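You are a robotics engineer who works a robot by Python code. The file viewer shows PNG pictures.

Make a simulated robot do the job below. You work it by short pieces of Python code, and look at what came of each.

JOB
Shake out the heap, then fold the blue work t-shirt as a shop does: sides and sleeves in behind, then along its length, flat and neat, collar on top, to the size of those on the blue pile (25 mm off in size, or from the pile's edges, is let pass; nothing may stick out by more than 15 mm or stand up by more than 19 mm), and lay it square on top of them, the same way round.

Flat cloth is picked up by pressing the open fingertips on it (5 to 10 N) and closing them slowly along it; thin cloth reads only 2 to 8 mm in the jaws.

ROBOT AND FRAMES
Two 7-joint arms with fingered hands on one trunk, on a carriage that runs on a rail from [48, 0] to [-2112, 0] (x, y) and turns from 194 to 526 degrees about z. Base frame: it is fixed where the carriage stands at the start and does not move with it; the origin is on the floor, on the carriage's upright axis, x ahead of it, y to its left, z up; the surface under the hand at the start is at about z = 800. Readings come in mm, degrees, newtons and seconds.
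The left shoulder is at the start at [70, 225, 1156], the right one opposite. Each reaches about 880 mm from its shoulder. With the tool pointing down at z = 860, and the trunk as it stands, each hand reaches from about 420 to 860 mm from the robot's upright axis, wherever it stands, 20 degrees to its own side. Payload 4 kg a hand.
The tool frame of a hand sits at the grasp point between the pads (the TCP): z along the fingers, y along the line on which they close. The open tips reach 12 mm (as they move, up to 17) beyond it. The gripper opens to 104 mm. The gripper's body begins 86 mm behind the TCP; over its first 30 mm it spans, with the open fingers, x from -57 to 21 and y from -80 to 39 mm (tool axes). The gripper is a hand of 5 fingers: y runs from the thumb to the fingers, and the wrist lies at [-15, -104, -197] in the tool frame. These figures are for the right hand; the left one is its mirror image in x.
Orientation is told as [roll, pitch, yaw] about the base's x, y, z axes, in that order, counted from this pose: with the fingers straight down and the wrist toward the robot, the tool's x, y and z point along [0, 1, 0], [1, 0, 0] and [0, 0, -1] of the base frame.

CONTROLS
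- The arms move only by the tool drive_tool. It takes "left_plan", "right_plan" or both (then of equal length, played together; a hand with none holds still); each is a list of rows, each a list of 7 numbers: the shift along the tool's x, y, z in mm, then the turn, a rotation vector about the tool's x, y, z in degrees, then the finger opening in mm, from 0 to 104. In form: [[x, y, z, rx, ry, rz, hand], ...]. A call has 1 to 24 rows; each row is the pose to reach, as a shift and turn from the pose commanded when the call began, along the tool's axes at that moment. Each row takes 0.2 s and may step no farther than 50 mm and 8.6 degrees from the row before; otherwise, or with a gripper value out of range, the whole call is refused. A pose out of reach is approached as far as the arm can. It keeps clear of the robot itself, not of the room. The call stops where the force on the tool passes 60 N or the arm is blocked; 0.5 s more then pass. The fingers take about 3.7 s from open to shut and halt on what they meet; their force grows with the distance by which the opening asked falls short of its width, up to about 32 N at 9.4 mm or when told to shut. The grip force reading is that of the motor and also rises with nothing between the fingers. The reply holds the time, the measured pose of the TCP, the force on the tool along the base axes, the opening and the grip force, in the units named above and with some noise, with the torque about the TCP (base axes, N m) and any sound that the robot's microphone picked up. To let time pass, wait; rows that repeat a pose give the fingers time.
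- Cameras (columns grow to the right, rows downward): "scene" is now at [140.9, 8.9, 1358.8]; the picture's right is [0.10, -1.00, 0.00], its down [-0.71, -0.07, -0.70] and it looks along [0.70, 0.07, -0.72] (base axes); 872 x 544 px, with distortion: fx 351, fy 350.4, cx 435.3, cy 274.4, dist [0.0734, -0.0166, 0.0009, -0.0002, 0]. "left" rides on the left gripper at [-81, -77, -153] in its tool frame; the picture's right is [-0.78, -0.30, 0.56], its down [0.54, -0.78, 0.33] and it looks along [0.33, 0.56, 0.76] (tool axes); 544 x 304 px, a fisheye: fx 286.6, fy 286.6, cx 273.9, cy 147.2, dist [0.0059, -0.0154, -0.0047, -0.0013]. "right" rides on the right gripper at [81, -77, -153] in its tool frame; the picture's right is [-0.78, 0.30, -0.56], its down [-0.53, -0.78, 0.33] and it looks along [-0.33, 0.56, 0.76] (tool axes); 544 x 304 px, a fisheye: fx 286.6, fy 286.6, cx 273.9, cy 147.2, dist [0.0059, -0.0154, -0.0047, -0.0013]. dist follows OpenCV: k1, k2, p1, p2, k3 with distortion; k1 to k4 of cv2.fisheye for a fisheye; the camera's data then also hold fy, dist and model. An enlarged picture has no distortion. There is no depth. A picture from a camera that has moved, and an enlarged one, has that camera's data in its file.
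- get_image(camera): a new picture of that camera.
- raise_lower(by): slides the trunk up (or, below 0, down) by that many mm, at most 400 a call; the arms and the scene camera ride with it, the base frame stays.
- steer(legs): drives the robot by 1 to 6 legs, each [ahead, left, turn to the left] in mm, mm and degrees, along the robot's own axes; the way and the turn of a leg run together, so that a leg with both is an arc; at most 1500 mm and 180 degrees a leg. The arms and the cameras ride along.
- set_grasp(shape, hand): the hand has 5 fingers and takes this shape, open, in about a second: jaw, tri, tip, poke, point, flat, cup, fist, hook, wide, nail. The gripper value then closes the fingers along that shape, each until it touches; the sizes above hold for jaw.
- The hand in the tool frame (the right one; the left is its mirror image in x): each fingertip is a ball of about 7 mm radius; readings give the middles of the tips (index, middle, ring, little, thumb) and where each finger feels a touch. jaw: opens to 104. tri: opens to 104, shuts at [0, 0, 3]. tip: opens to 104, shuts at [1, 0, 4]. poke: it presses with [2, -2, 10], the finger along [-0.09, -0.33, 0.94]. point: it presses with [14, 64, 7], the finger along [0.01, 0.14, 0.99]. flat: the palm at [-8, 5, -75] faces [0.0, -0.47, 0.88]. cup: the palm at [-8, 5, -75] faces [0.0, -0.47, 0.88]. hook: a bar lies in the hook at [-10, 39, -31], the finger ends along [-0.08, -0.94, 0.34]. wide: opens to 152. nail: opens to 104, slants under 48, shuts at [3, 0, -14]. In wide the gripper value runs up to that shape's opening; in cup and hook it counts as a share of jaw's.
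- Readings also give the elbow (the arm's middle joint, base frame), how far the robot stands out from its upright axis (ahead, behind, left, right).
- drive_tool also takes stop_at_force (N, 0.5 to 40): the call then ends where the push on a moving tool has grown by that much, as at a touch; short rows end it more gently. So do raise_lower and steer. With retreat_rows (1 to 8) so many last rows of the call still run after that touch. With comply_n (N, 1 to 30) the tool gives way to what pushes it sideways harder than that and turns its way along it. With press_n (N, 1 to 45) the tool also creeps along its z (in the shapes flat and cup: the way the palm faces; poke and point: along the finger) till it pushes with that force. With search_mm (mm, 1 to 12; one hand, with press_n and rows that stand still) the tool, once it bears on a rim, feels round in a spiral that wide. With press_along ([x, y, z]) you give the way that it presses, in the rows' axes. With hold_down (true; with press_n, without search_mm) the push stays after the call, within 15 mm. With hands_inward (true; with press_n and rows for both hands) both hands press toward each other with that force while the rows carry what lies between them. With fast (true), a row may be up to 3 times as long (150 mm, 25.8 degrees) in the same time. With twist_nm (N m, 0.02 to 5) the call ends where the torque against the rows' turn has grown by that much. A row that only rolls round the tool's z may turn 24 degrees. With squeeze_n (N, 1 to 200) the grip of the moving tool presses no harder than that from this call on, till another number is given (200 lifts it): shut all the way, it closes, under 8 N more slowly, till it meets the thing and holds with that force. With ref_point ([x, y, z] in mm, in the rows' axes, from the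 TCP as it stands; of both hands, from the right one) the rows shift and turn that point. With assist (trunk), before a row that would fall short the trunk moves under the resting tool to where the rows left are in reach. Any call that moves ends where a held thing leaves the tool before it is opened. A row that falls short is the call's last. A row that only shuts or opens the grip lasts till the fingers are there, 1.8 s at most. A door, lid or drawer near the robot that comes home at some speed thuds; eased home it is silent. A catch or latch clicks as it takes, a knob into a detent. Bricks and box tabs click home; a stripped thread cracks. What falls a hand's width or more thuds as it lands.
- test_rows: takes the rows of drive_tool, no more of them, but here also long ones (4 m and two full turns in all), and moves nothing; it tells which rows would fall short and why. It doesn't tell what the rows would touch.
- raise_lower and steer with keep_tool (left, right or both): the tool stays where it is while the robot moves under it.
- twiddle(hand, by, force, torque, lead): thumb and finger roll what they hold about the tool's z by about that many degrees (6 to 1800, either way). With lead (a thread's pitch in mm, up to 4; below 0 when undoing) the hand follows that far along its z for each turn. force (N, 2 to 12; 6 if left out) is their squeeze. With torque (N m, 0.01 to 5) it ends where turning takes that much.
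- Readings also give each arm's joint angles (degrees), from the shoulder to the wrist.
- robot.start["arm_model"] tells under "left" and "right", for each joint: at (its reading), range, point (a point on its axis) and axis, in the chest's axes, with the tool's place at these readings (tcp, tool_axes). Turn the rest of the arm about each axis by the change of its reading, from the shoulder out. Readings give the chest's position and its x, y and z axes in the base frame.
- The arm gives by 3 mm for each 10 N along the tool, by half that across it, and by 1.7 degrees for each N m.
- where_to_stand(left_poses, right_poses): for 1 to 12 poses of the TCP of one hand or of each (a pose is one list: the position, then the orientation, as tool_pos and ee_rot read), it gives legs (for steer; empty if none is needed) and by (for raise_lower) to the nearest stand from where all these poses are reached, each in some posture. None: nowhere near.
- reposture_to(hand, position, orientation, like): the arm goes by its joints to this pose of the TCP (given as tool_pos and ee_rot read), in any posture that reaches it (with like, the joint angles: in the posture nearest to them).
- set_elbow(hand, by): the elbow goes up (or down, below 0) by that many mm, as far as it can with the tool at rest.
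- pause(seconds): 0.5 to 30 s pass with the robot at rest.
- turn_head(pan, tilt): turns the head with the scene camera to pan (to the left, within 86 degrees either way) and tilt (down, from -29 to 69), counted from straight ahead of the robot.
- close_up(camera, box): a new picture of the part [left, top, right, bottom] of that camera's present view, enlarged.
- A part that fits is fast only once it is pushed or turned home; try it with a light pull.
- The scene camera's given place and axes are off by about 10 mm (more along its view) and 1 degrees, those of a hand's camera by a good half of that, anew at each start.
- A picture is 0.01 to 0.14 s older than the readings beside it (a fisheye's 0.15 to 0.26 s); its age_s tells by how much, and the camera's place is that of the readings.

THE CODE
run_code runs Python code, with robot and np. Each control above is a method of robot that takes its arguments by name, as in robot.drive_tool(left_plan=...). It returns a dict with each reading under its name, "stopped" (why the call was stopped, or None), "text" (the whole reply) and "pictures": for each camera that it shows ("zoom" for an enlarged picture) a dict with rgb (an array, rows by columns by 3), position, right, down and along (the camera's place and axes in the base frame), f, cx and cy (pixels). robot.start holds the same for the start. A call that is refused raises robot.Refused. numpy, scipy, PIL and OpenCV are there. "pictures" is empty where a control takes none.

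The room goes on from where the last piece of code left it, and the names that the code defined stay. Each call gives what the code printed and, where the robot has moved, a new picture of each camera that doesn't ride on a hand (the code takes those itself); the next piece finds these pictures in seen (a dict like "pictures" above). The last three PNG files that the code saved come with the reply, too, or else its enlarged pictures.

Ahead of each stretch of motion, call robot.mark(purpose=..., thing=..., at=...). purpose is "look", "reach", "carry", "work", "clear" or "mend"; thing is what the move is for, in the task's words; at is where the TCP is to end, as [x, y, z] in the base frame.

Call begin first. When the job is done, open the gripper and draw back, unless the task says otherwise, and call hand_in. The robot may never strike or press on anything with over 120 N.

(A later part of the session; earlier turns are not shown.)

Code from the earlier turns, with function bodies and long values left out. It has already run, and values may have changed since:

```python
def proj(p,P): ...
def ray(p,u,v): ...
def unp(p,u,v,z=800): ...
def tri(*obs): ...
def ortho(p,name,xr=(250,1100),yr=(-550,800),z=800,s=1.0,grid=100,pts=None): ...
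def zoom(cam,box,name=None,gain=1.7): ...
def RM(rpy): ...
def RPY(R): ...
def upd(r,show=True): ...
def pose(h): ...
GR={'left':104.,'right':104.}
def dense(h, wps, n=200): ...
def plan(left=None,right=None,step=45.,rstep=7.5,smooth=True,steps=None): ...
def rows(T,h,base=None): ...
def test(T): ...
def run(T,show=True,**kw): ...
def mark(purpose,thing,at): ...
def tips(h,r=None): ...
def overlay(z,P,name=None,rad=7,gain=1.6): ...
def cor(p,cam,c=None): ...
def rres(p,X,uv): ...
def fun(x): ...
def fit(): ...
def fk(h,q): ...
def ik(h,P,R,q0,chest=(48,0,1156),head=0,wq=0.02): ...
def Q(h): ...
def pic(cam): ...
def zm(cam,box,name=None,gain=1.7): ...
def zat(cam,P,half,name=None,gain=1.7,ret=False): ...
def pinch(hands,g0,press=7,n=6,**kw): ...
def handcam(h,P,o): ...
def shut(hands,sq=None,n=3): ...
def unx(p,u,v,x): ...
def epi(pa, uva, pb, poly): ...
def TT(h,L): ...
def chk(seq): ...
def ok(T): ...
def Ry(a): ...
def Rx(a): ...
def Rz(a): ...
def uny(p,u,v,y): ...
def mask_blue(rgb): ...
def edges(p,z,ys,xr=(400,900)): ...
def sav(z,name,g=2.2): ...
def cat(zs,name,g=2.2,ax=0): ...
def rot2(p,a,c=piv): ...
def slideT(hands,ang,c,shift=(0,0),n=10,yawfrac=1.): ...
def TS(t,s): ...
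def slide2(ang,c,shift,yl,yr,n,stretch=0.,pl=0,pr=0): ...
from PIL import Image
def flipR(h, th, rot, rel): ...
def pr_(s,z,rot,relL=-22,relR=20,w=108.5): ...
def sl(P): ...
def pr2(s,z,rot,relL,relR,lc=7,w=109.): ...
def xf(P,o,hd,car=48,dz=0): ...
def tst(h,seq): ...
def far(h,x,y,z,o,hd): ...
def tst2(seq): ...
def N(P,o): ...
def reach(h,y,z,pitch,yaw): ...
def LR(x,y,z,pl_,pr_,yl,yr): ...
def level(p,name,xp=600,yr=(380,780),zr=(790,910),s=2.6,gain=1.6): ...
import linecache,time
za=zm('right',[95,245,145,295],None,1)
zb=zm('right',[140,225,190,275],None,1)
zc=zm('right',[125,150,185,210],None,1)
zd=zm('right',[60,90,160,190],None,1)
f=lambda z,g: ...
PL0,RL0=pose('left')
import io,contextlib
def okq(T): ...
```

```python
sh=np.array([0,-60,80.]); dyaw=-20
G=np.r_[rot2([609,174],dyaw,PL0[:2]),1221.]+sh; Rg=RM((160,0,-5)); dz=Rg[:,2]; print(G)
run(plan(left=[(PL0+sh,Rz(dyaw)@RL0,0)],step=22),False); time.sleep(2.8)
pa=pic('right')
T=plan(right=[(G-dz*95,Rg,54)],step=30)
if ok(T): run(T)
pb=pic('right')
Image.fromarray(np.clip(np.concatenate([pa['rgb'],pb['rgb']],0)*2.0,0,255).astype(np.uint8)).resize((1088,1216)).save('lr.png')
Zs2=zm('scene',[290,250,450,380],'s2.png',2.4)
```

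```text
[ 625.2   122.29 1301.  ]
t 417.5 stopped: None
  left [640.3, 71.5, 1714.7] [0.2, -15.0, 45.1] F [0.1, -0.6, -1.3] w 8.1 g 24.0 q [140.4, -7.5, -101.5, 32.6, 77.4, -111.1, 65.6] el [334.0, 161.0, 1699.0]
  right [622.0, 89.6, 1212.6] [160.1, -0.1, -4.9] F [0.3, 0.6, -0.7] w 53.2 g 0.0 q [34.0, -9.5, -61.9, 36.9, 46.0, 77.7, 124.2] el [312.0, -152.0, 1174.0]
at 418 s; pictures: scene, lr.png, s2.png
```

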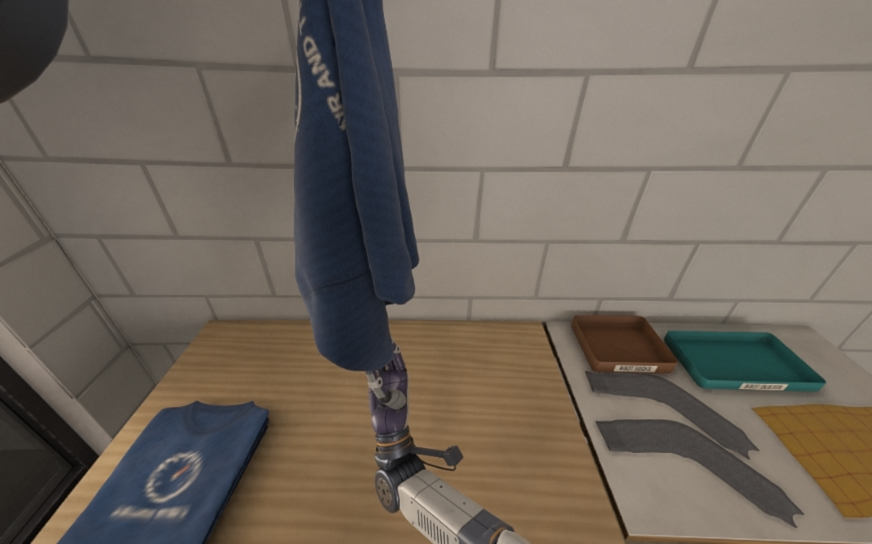

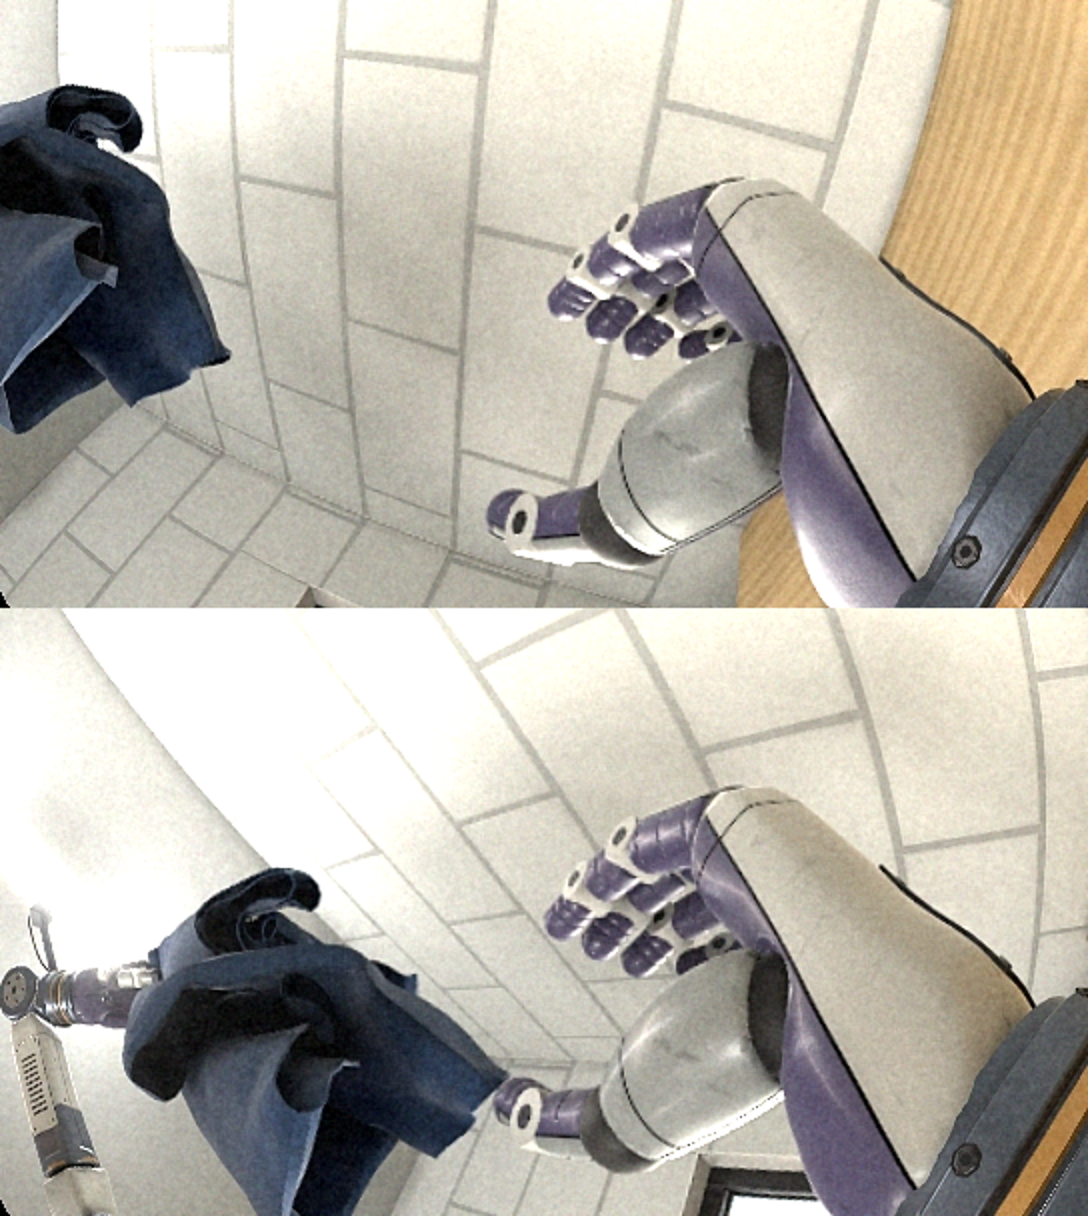

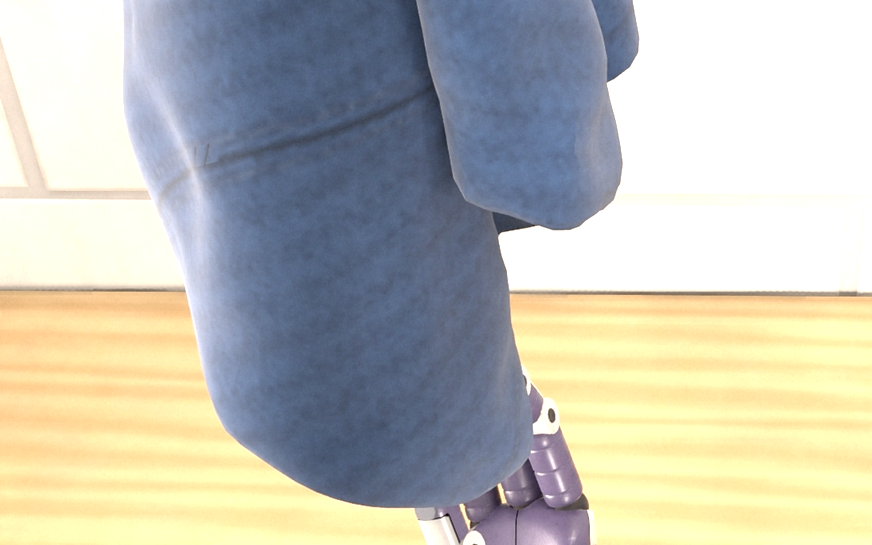

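```python
G0=pose('left')[0]
def t2(A_,B_):
    X,e=tri((pa,A_[0]/2,A_[1]/2),(pb,B_[0]/2,(B_[1]-608)/2)); return X.round(),e,round(np.linalg.norm(X-G0))
print('corner',t2((228,354),(512,1080)))
print('hem fold',t2((132,405),(437,1156)))
print('hem kink',t2((188,378),(474,1122)))
print('cuff',t2((117,272),(359,1064)))
for uv in [(208,310),(175,235),(160,190)]:
    print('seam',epi(pa,(uv[0]/2,uv[1]/2),pb,(np.array([(508,1078),(480,1045),(440,1010),(400,980),(370,960),(330,948)])-[0,608])/2))
print(tips('right'),pa['position'],pb['position'])
zr=zm('right',[170,160,290,290],'zr.png',2.6)
```

```text
corner (array([ 614.,  125., 1256.]), [1.2, 1.2], 463)
hem fold (array([ 582.,  153., 1306.]), [0.5, 0.5], 421)
hem kink (array([ 593.,  127., 1265.]), [0.5, 0.5], 456)
cuff (array([ 593.,   85., 1299.]), [1.7, 1.7], 418)
seam (array([ 632.,  121., 1286.]), np.float64(0.1))
seam (array([ 643.,   92., 1317.]), np.float64(0.0))
seam (array([ 632.,   62., 1309.]), np.float64(0.1))
[[ 655.31   81.35 1217.79]
 [ 656.75   98.07 1212.15]
 [ 658.77  112.11 1203.09]
 [ 662.29  122.33 1186.22]
 [ 588.03   93.81 1214.94]] [ 470.62  -31.53 1090.35] [ 536.33  -31.23 1099.13]
at 418 s; pictures: zr.png
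```

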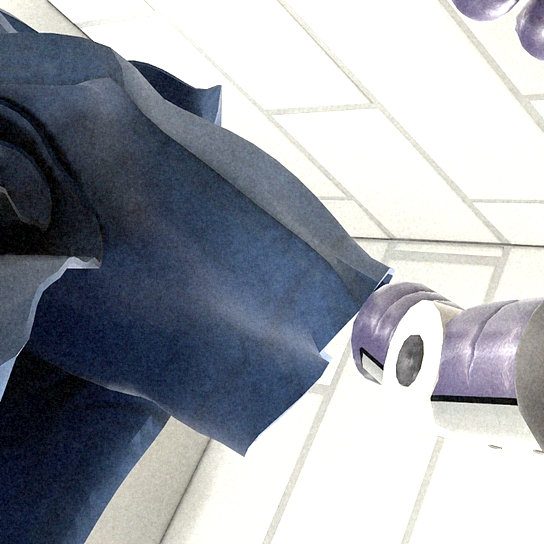

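```python
G=np.array([615,130,1287.]); Rg=RM((160,0,38)); dz=Rg[:,2]
T=plan(right=[(G-dz*52,Rg,46)],step=25)
if ok(T): run(T)
pc=pic('right')
Image.fromarray(np.clip(pc['rgb']*2.0,0,255).astype(np.uint8)).resize((1088,608)).save('r.png')
zr3=zm('right',[170,110,340,290],'zr.png',2.6)
print(pc['position'],[(proj(zr3,np.array(X,float))).round() for X in [(614,125,1256),(582,153,1306),(593,85,1299)]])
```

```text
t 419.3 stopped: None
  left [640.3, 71.7, 1714.7] [0.2, -15.0, 45.1] F [0.1, -0.2, -1.3] w 8.1 g 24.1 q [140.4, -7.6, -101.5, 32.4, 77.3, -111.0, 65.4] el [334.0, 161.0, 1699.0]
  right [626.9, 116.5, 1237.7] [160.2, 0.0, 37.9] F [0.2, 0.6, -0.6] w 45.9 g 0.1 q [48.6, -7.8, -87.8, 27.7, 48.6, 82.2, 165.4] el [369.0, -159.0, 1223.0]
[ 645.22  -29.34 1124.23] [array([312., 295.]), array([258., 376.]), array([ 88., 407.])]
at 420 s; pictures: scene, r.png, zr.png
```

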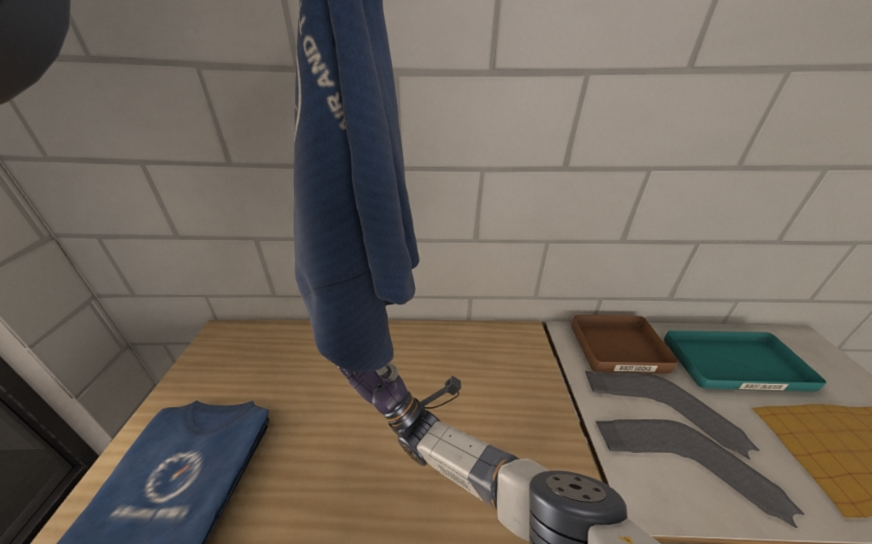

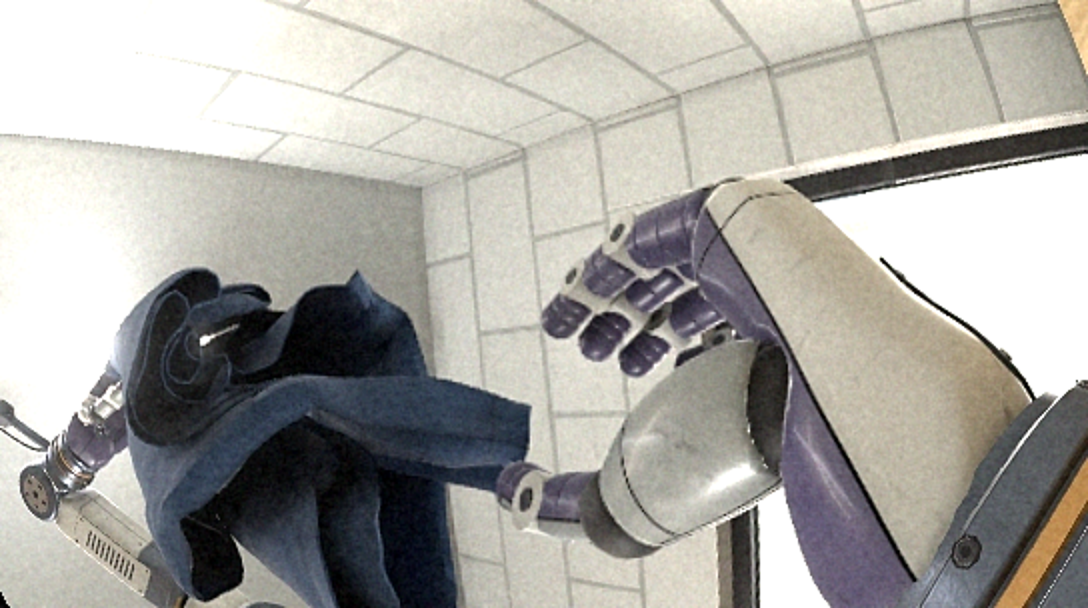

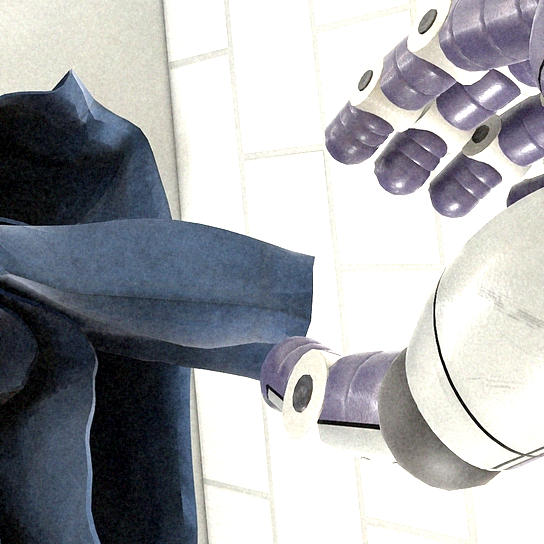

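```python
seam_b=[(378,288),(320,235),(250,180),(190,135),(140,90),(110,50)]
for uv in [(312,303),(250,301),(200,298),(150,295),(100,292),(30,283)]:
    print(uv,epi(zr3,uv,zr,seam_b))
print('front corner',tri((zr3,313,257),(zr,393,270)))
print('cuff',epi(zr,(100,262),zr3,[(85,335),(97,360),(92,450),(100,544)]))
print(tips('right')[[0,1,4]])
```

```text
(312, 303) (array([ 612.,  124., 1256.]), np.float64(0.1))
(250, 301) (array([ 615.,  109., 1263.]), np.float64(0.4))
(200, 298) (array([ 618.,   99., 1270.]), np.float64(0.5))
(150, 295) (array([ 620.,   90., 1278.]), np.float64(1.2))
(100, 292) (array([ 622.,   81., 1285.]), np.float64(1.1))
(30, 283) (array([ 627.,   68., 1293.]), np.float64(0.2))
front corner (array([ 622.27,  136.08, 1264.3 ]), [0.4, 0.4])
cuff (array([ 603.,  105., 1327.]), np.float64(0.2))
[[ 653.04  131.75 1242.76]
 [ 642.82  144.56 1237.18]
 [ 602.14   98.49 1241.06]]
at 420 s; pictures: none, as the robot has not moved
```

```python
G=np.array([615,115,1289.]); Rg=RM((160,0,18)); dz=Rg[:,2]
T=plan(right=[((618,104,1252),Rg,46),(G,Rg,44)],step=18,smooth=False)
if ok(T):
    run(T,False); r=shut(['right'],22,3); print(r['right_fingertips'])
pc=pic('right')
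Image.fromarray(np.clip(pc['rgb']*2.0,0,255).astype(np.uint8)).resize((1088,608)).save('r.png')
zr3=zm('right',[170,110,340,290],'zr.png',2.6)
```

```text
t 423.8 stopped: None
  left [640.4, 71.2, 1714.7] [0.2, -15.0, 45.1] F [0.0, -0.5, -1.4] w 8.1 g 24.2 q [140.4, -7.3, -101.5, 32.9, 77.4, -111.1, 65.8] el [334.0, 162.0, 1700.0]
  right [614.6, 114.3, 1288.7] [160.0, 0.1, 17.8] F [0.2, 0.5, -1.0] w 0.0 g 22.4 q [43.9, 1.9, -78.2, 57.9, 56.6, 66.4, 132.6] el [357.0, -217.0, 1202.0]
[[6.4, 3.7, 5.4], [-11.2, 2.2, 4.0], [-27.0, -0.6, 0.1], [-43.2, 2.2, -12.4], [1.0, -7.5, 3.6]]
at 424 s; pictures: scene, r.png, zr.png
```

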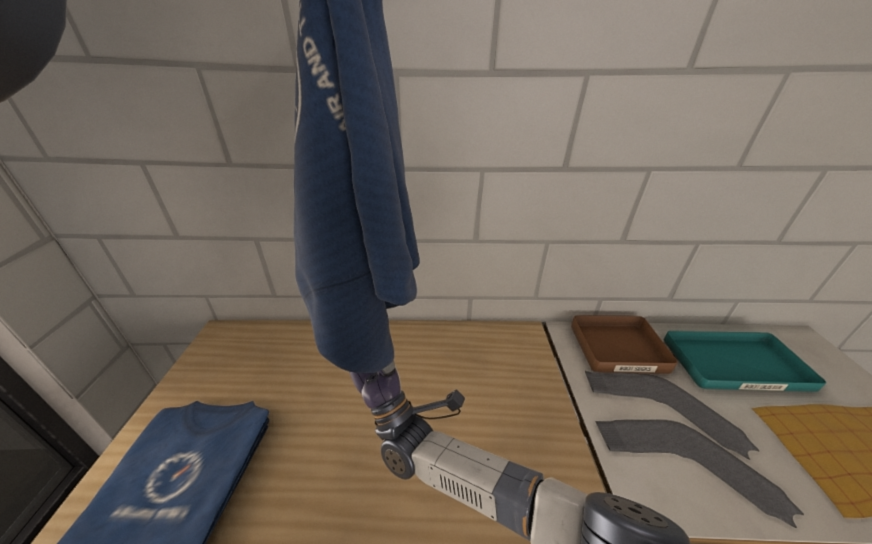

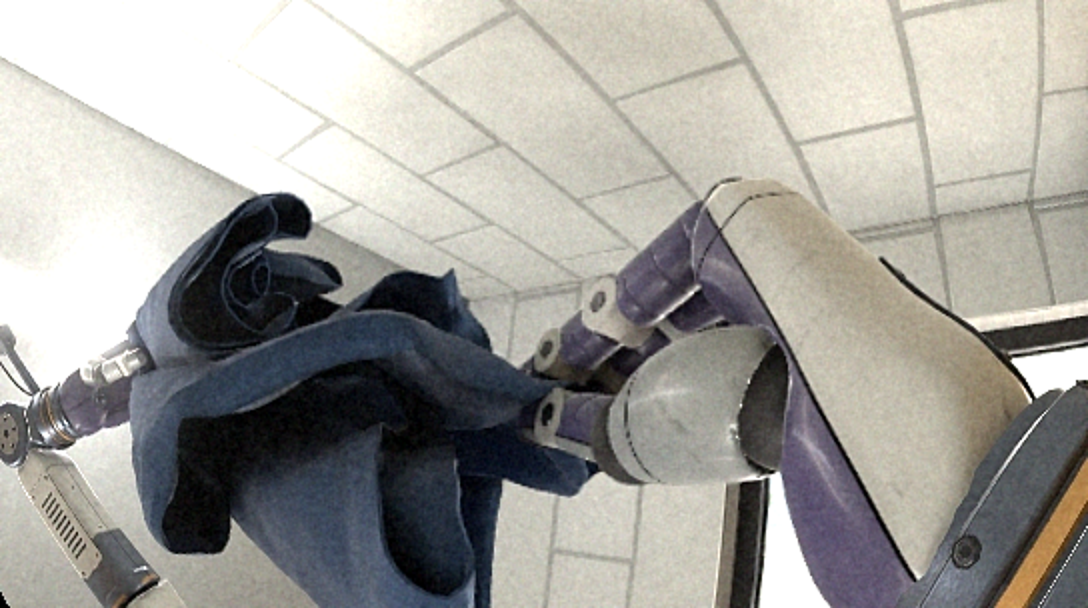

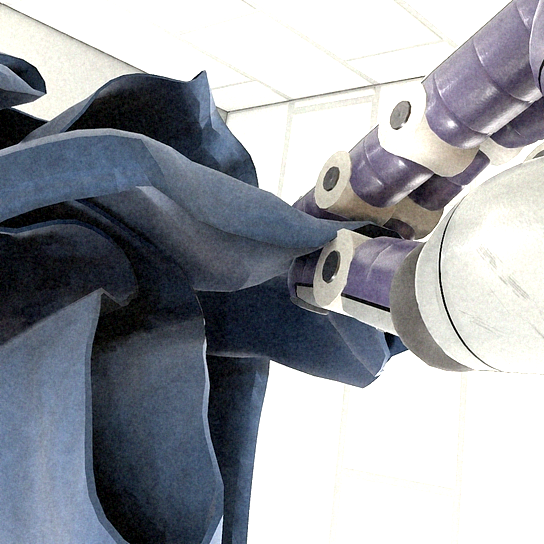

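```python
T=plan(left=[((635,170,1660),(0,-25,5),0),((620,220,1500),(-15,-30,-15),0),((610,100,1340),(-35,-30,-15),0)],
       right=[((615,-60,1330),(110,0,10),0),((610,-170,1520),(50,-20,8),0),((600,-120,1690),(8,-42,15),0)],step=42,rstep=7.5)
mark('mend','blue work t-shirt (hang it from the hem corner)',(600,-120,1690))
if ok(T):
    r=run(T)
    Zs=zm('scene',[250,0,650,400],'s1.png',2.0)
    if not r['stopped'] and r['right_grasp_force']>8:
        robot.drive_tool(left_plan=[[0,0,0,0,0,0,50.]]); GR['left']=50.
        T=plan(left=[((600,200,1330),(-55,-15,-5),62),((590,260,1200),(-85,0,0),62)],step=40)
        if ok(T): run(T)
time.sleep(2.5)
Zs=zm('scene',[300,0,700,500],'s2.png',2.2)
```

```text
right hand would fall short: row 17, 18, 19, 20, 21, 22 (row 17: joint 3, 7 at its end (1 is at the shoulder); short by 19.0 mm and 5.0 degrees; another posture of the arm reaches the last pose; with assist the robot looks for a place from which the rows are i
at 424 s; pictures: scene, s2.png
```

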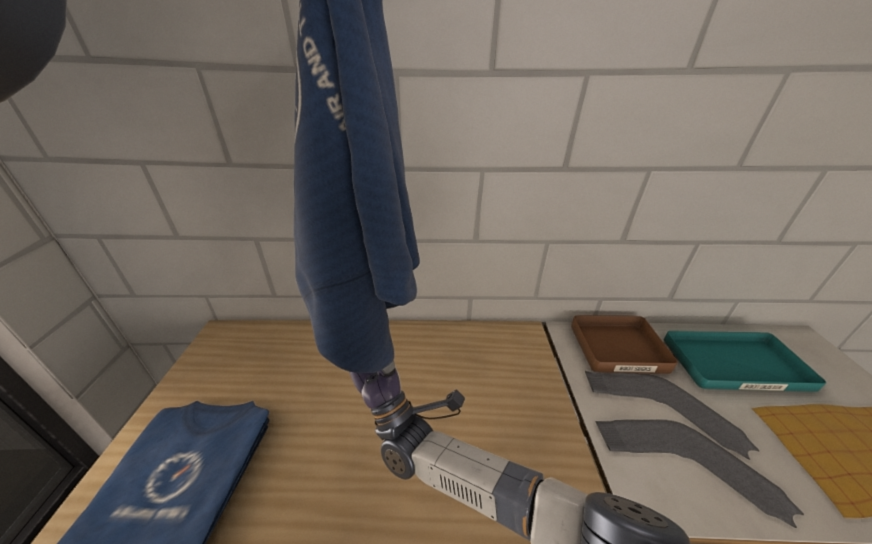

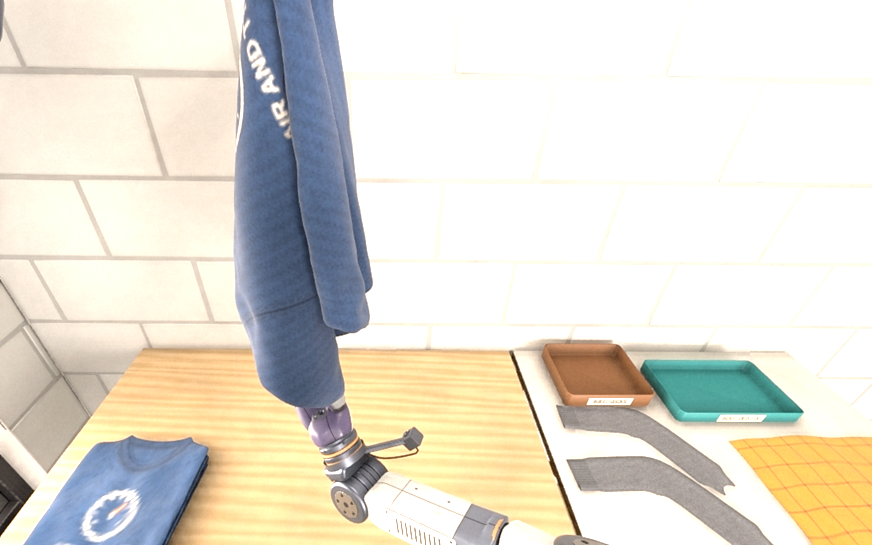

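```python
C_=((48,0,1444),0.3)
Lw=[((635,170,1640),(0,-25,5),0),((620,220,1480),(-15,-30,-15),0),((610,110,1340),(-35,-30,-15),0)]
good=[]
for z1 in (1270,1300):
  for yw in (-25,-10,0):
    for p2 in (-5,-20):
      Rw=[((615,0,z1),(95,0,yw),0),((610,-140,1460),(40,p2,yw/2),0),((600,-110,1690),(8,-42,15),0)]
      T=plan(left=Lw,right=Rw,step=42,rstep=7.5); o_=okq(T); print(z1,yw,p2,o_,len(T['left']))
      if o_: good.append(Rw)
if good: chk([(*C_,(l_[0],l_[1]),(r_[0],r_[1])) for l_,r_ in zip(Lw,good[0])])
```

```text
1270 -25 -5 True 26
1270 -25 -20 True 25
1270 -10 -5 True 25
1270 -10 -20 True 24
1270 0 -5 True 24
1270 0 -20 True 23
1300 -25 -5 True 26
1300 -25 -20 True 25
1300 -10 -5 True 25
1300 -10 -20 True 24
1300 0 -5 True 24
1300 0 -20 True 23
 l q[136, 39, -93, 95, 74, -82, 60] e0 el[308, 423, 1645] wr[456, 169, 1775] r q[49, 41, -80, 115, 136, 45, 12] e0 el[326, -432, 1269] wr[438, -133, 1238]
 l q[117, 71, -94, 115, 80, -41, 42] e0 el[233, 540, 1502] wr[459, 331, 1589] r q[157, 45, -146, 117, 89, -25, 98] e31 el[233, -458, 1664] wr[466, -250, 1592]
 l q[86, 64, -90, 119, 48, -17, 72] e0 el[280, 524, 1433] wr[481, 274, 1420] r q[169, 39, -132, 105, 90, -30, 62] e0 el[186, -426, 1710] wr[411, -204, 1764]
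at 424 s; pictures: scene
```

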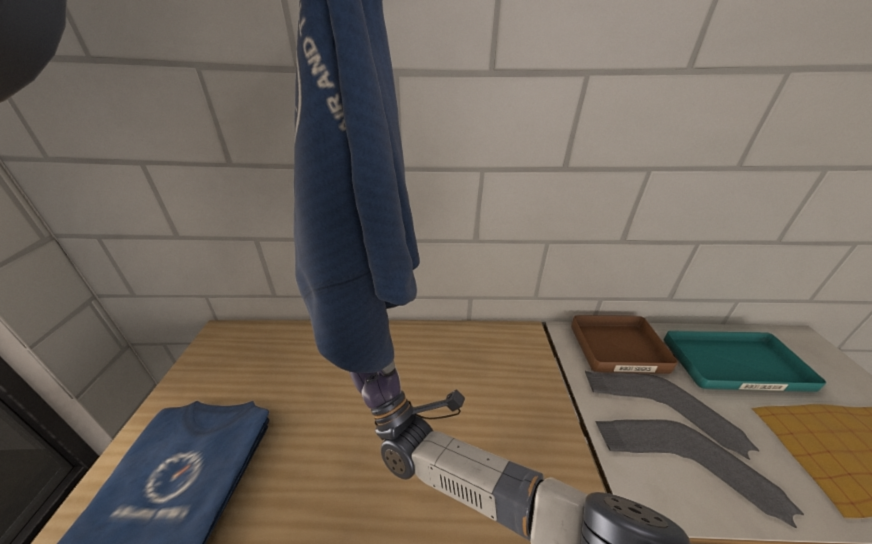

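```python
Rw=[((615,0,1275),(95,0,-10),0),((610,-140,1460),(40,-20,-5),0),((600,-110,1690),(8,-42,15),0)]
T=plan(left=Lw,right=Rw,step=42,rstep=7.5)
mark('mend','blue work t-shirt (hang it from the hem corner)',(600,-110,1690))
if ok(T):
    r=run(T)
    Zs=zm('scene',[250,0,650,400],'s1.png',2.0)
    if not r['stopped'] and r['right_grasp_force']>8 and r['right_wrist_force'][2]<-0.3:
        robot.drive_tool(left_plan=[[0,0,0,0,0,0,50.]]); GR['left']=50.
        T=plan(left=[((600,200,1335),(-55,-15,-5),62),((590,240,1200),(-85,0,0),62)],step=40)
        if ok(T): run(T)
time.sleep(2.5)
Zs=zm('scene',[300,0,700,500],'s2.png',2.2)
```

```text
t 429.6 stopped: None
  left [608.9, 108.7, 1340.7] [-35.1, -30.0, -15.0] F [0.1, -0.9, 0.3] w 5.6 g 24.3 q [89.5, 64.8, -93.2, 119.7, 45.8, -16.7, 75.2] el [281.0, 524.0, 1439.0]
  right [598.8, -109.8, 1690.3] [8.0, -42.5, 15.0] F [0.0, 1.3, -2.3] w 0.0 g 21.7 q [97.4, 29.7, -32.9, 104.9, 52.3, -89.8, 40.6] el [414.0, -384.0, 1497.0]
t 433.9 stopped: None
  left [590.7, 240.2, 1198.8] [-85.4, 0.1, 0.0] F [0.2, -0.2, 0.2] w 60.2 g 0.1 q [18.0, 61.3, -36.0, 91.2, 164.1, -35.8, -20.5] el [187.0, 517.0, 1283.0]
  right [599.1, -110.3, 1689.9] [8.0, -42.3, 15.1] F [0.2, 0.6, -1.4] w 0.0 g 22.0 q [97.1, 29.8, -32.9, 105.2, 52.3, -89.7, 40.7] el [414.0, -385.0, 1497.0]
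at 437 s; pictures: scene, s1.png, s2.png
```

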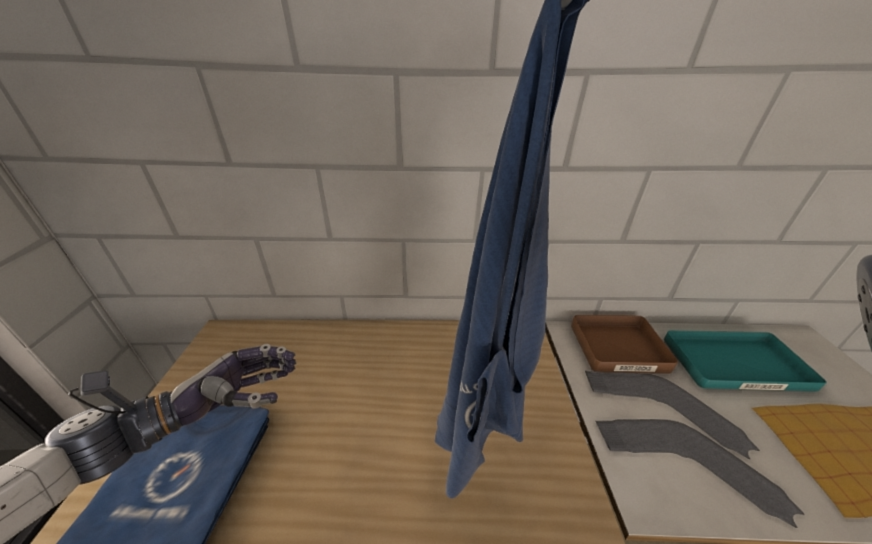

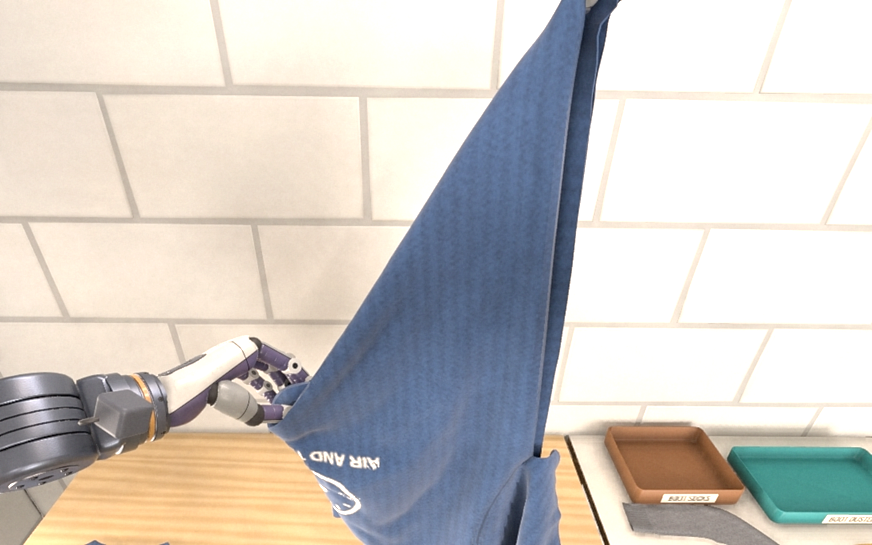

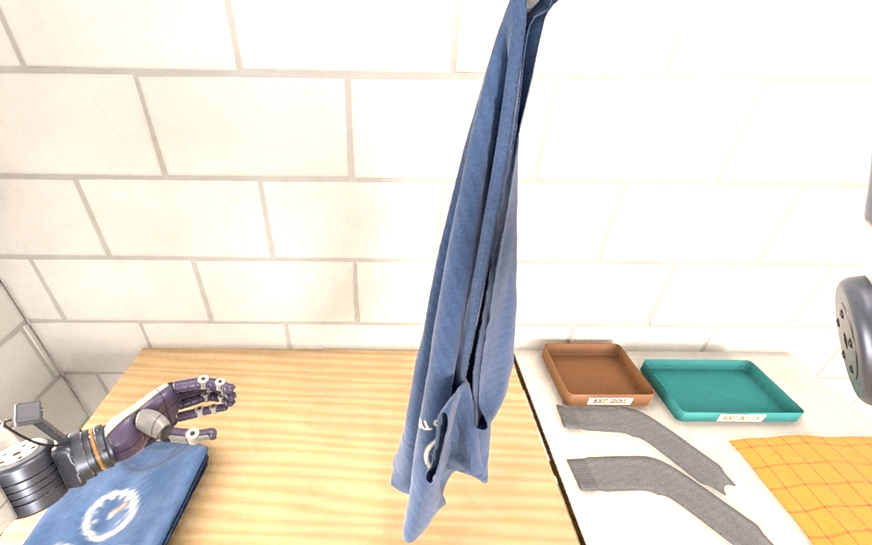

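```python
Zs2=zm('scene',[410,330,570,510],'s2.png',2.2)
pl=pic('left'); Image.fromarray(np.clip(pl['rgb']*1.8,0,255).astype(np.uint8)).resize((1088,608)).save('l.png')
pr=pic('right'); Image.fromarray(np.clip(pr['rgb']*1.8,0,255).astype(np.uint8)).resize((1088,608)).save('r.png')
```

```text
at 438 s; pictures: s2.png, l.png, r.png
```

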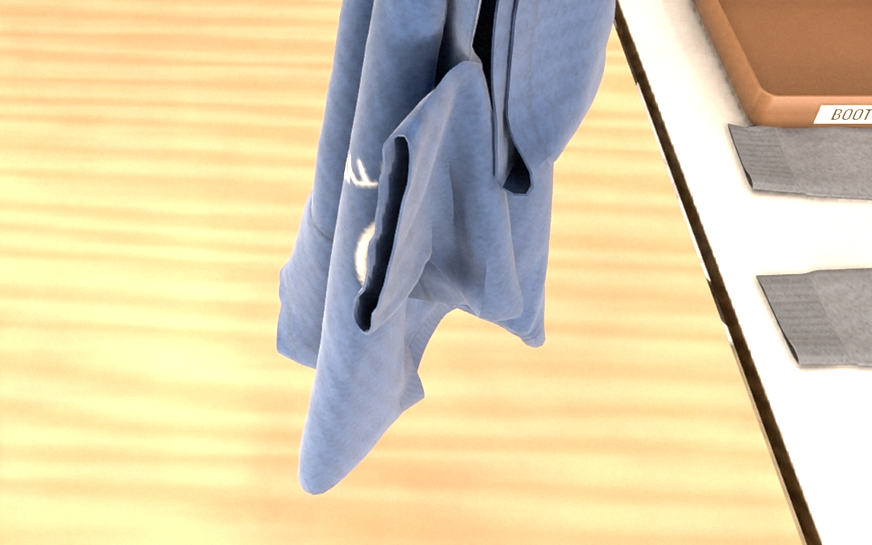

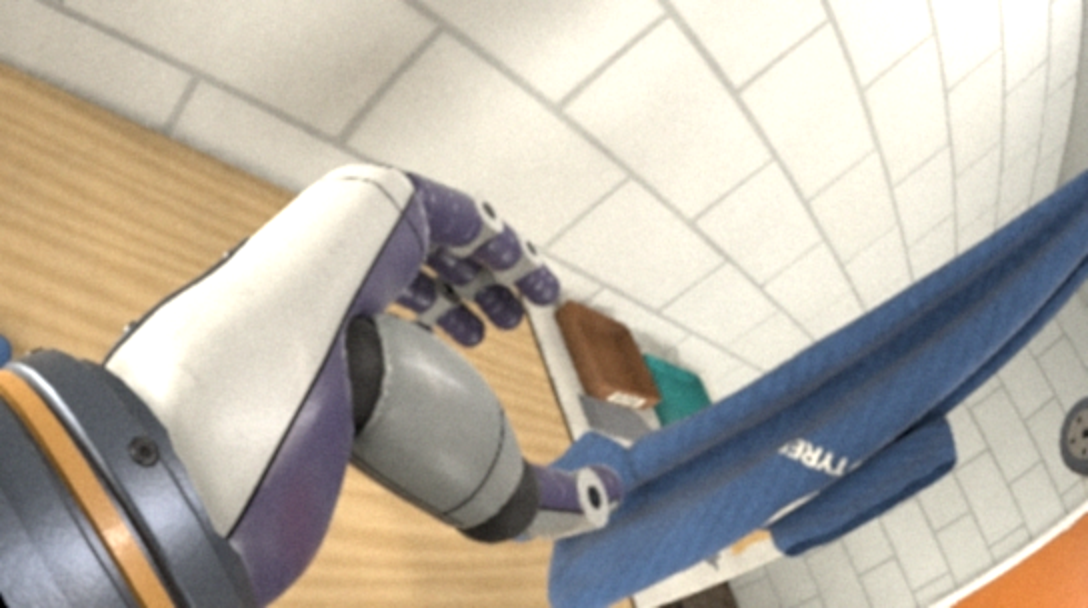

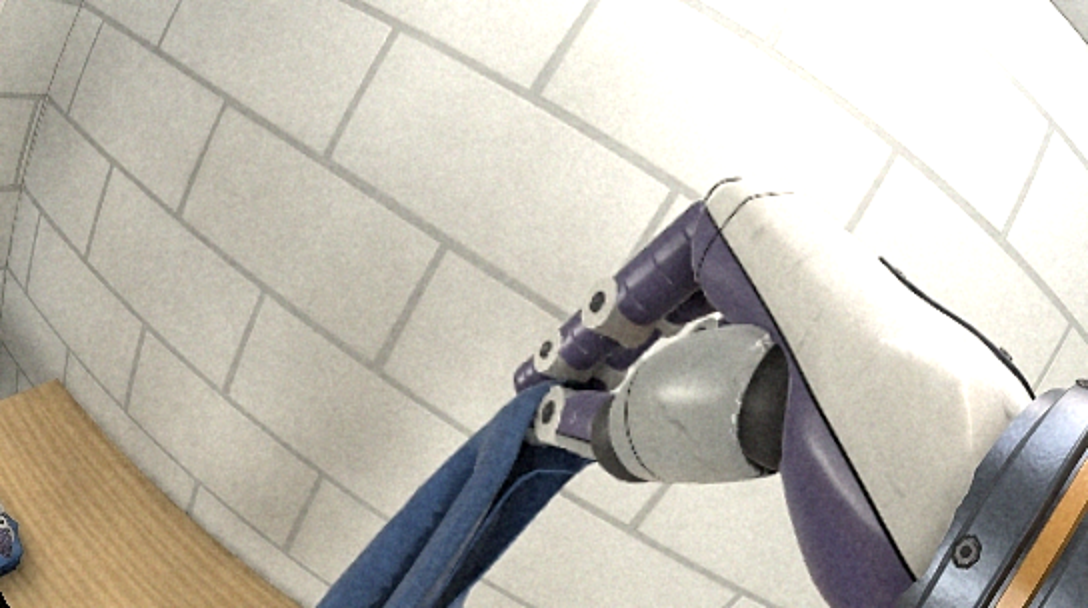

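```python
print('cuff top (underarm)',tri((Zs2,400,136),(pl,955/2,465/2)))
print('cuff bottom (upper corner)',tri((Zs2,365,331),(pl,788/2,556/2)))
print('armpit',tri((Zs2,470,62),(pl,945/2,415/2)))
print('sleeve lower edge',epi(Zs2,(415,285),pl,np.array([(785,555),(765,528),(740,520)])/2))
zl=zm('left',[360,180,500,300],'zl.png',2.4)
```

```text
cuff top (underarm) (array([ 509.46,  -64.12, 1300.88]), [3.3, 3.3])
cuff bottom (upper corner) (array([ 511.66,  -58.55, 1155.82]), [0.9, 0.9])
armpit (array([ 545.33,  -97.36, 1311.53]), [0.1, 0.1])
sleeve lower edge (array([ 560.,  -92., 1121.]), np.float64(1.0))
at 438 s; pictures: zl.png
```

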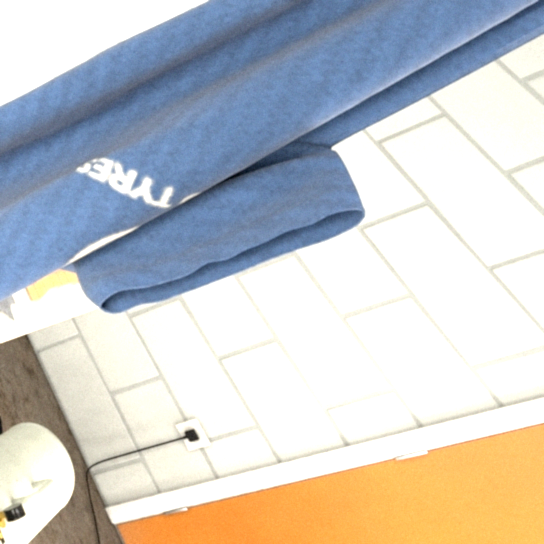

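```python
PR0,RR0=pose('right'); Rg=RM((-110,0,50)); dz=Rg[:,2]
for sh in ([0,0,0],[50,40,0],[90,70,0]):
    G=np.array([531,-76,1192.])+sh
    T=plan(left=[(G-dz*150+[0,50,20],(-100,0,32),50),(G-dz*70,Rg,46),(G,Rg,46)],right=[(PR0+sh,None,0),(PR0+sh,None,0),(PR0+sh,None,0)],step=36)
    if okq(T): break
print(sh,okq(T))
T=plan(left=[(G-dz*150+[0,50,20],(-100,0,32),50),(G-dz*70,Rg,46)],right=[(PR0+sh,None,0),(PR0+sh,None,0)],step=34)
mark('mend','blue work t-shirt (cuff)',G)
if ok(T): run(T)
time.sleep(2.5)
Zs2=zat('scene',G+[0,0,30],130,'s2.png',2.2)
pl=pic('left'); Image.fromarray(np.clip(pl['rgb']*1.8,0,255).astype(np.uint8)).resize((1088,608)).save('l.png')
```

```text
[90, 70, 0] False
left hand would fall short: row 8, 9 (row 8: the arm would meet the robot's body; short by 9.0 mm and 2.0 degrees; another posture of the arm reaches the last pose; with assist the robot looks for a place from which the rows are in reach)
at 438 s; pictures: scene, s2.png, l.png
```

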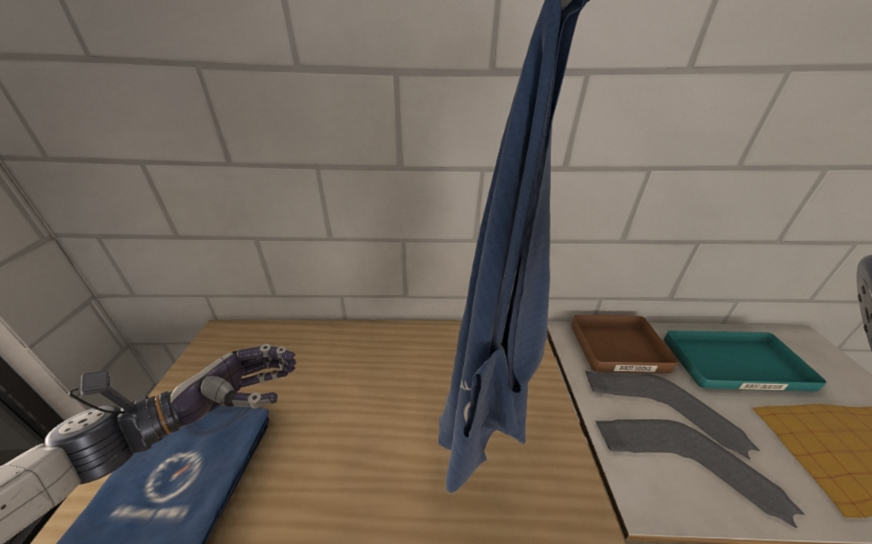

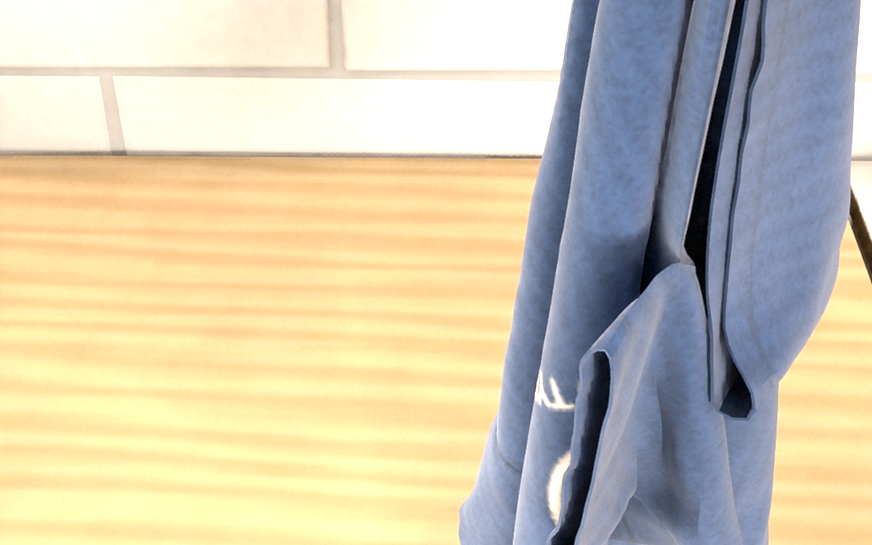

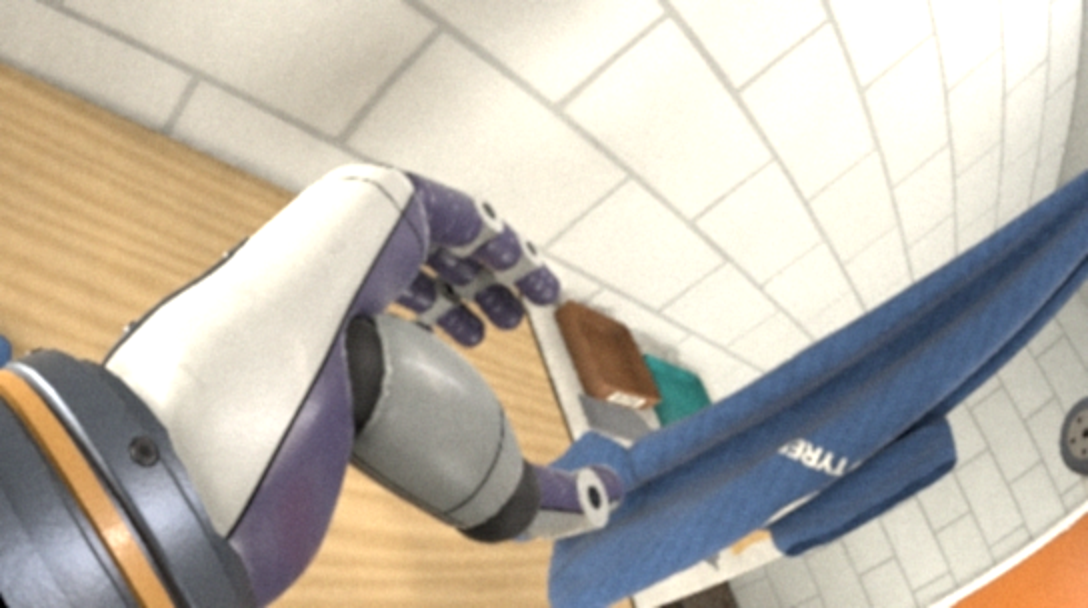

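```python
found=None
for sh,dy_ in (([30,90,0],-25),([30,130,0],-25),([50,130,20],-35),([60,160,20],-35)):
  for roll in (-110,-100):
    G=np.r_[rot2([531,-76],dy_,PR0[:2]),1192.]+sh; Rg=RM((roll,0,50+dy_)); dz=Rg[:,2]
    Lw=[(G-dz*110,Rg,48),(G-dz*65,Rg,46),(G,Rg,46)]; Rw=[(PR0+sh,Rz(dy_)@RR0,0)]*3
    T=plan(left=Lw,right=Rw,step=26); o_=okq(T); print(sh,dy_,roll,o_)
    if o_ and found is None: found=(G,Rg,Lw,Rw)
if found:
    G,Rg,Lw,Rw=found; dz=Rg[:,2]; print(G)
    run(plan(left=Lw[:2],right=Rw[:2],step=26))
    time.sleep(2.8)
    Zs2=zat('scene',G+[0,0,30],130,'s2.png',2.2)
    pl=pic('left'); Image.fromarray(np.clip(pl['rgb']*1.8,0,255).astype(np.uint8)).resize((1088,608)).save('l.png')
```

```text
[30, 90, 0] -25 -110 True
[30, 90, 0] -25 -100 True
[30, 130, 0] -25 -110 True
[30, 130, 0] -25 -100 True
[50, 130, 20] -35 -110 True
[50, 130, 20] -35 -100 True
[60, 160, 20] -35 -110 True
[60, 160, 20] -35 -100 True
[ 581.88   39.57 1192.  ]
t 439.5 stopped: None
  left [556.3, 94.6, 1169.3] [-109.6, -0.6, 24.9] F [0.1, 0.4, 0.2] w 46.8 g 0.0 q [-11.4, 7.6, -8.3, 102.2, 140.5, -23.3, -30.9] el [70.0, 267.0, 1109.0]
  right [629.2, -19.7, 1689.8] [8.2, -42.3, -9.9] F [-0.4, 0.6, -0.9] w 0.0 g 22.2 q [110.6, 12.8, -55.6, 93.8, 31.0, -103.6, 62.7] el [428.0, -285.0, 1573.0]
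at 443 s; pictures: scene, s2.png, l.png
```

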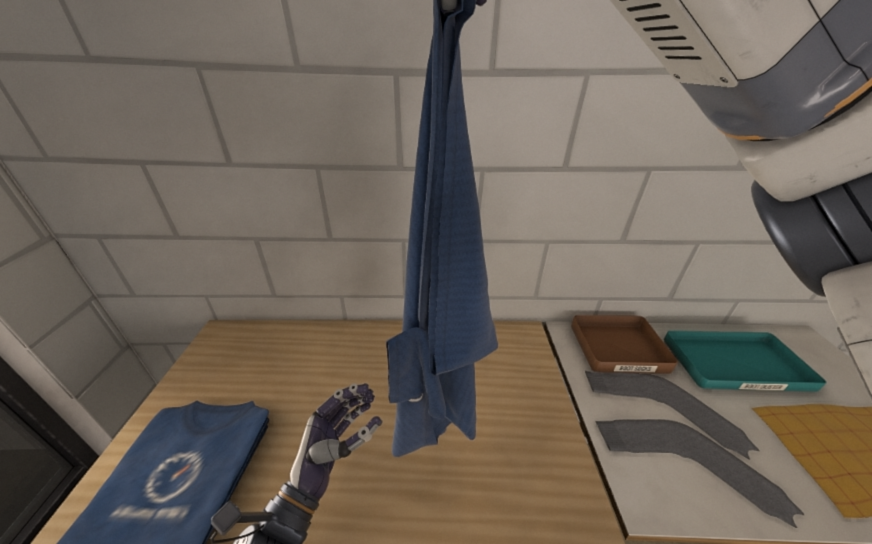

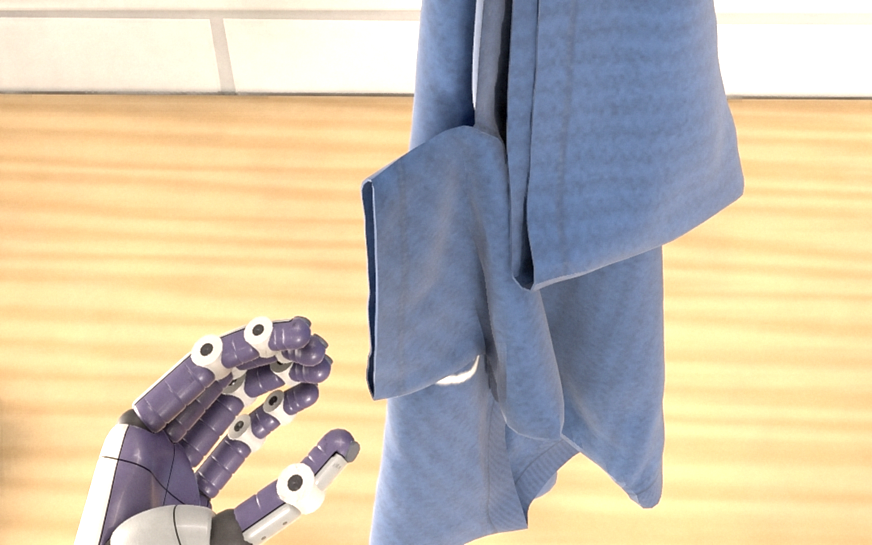

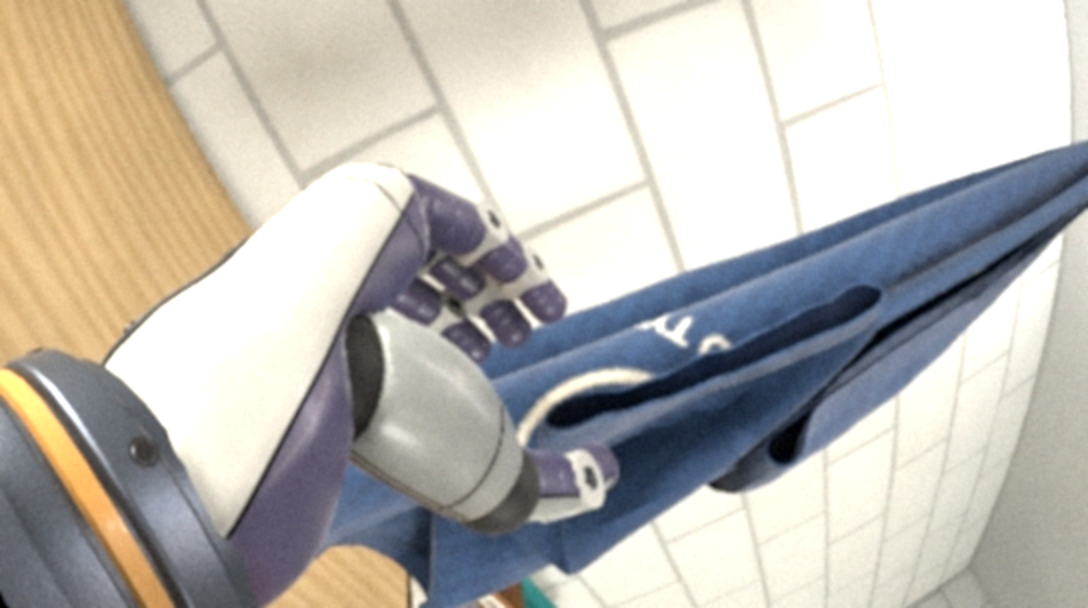

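```python
Cb_,e=tri((Zs2,373,398),(pl,545/2,418/2)); print('bottom',Cb_.round(),e)
Ct_,e=tri((Zs2,368,182),(pl,880/2,293/2)); print('top',Ct_.round(),e)
print('armpit',tri((Zs2,472,126),(pl,875/2,335/2)))
print(tips('left')[[0,1,4]].round())
```

```text
bottom [ 566.   71. 1157.] [2.8, 2.8]
top [ 564.   61. 1300.] [1.2, 1.2]
armpit (array([ 583.55,   18.29, 1311.1 ]), [2.8, 2.8])
[[ 584.  106. 1176.]
 [ 587.  100. 1161.]
 [ 530.   80. 1171.]]
at 443 s; pictures: none, as the robot has not moved
```

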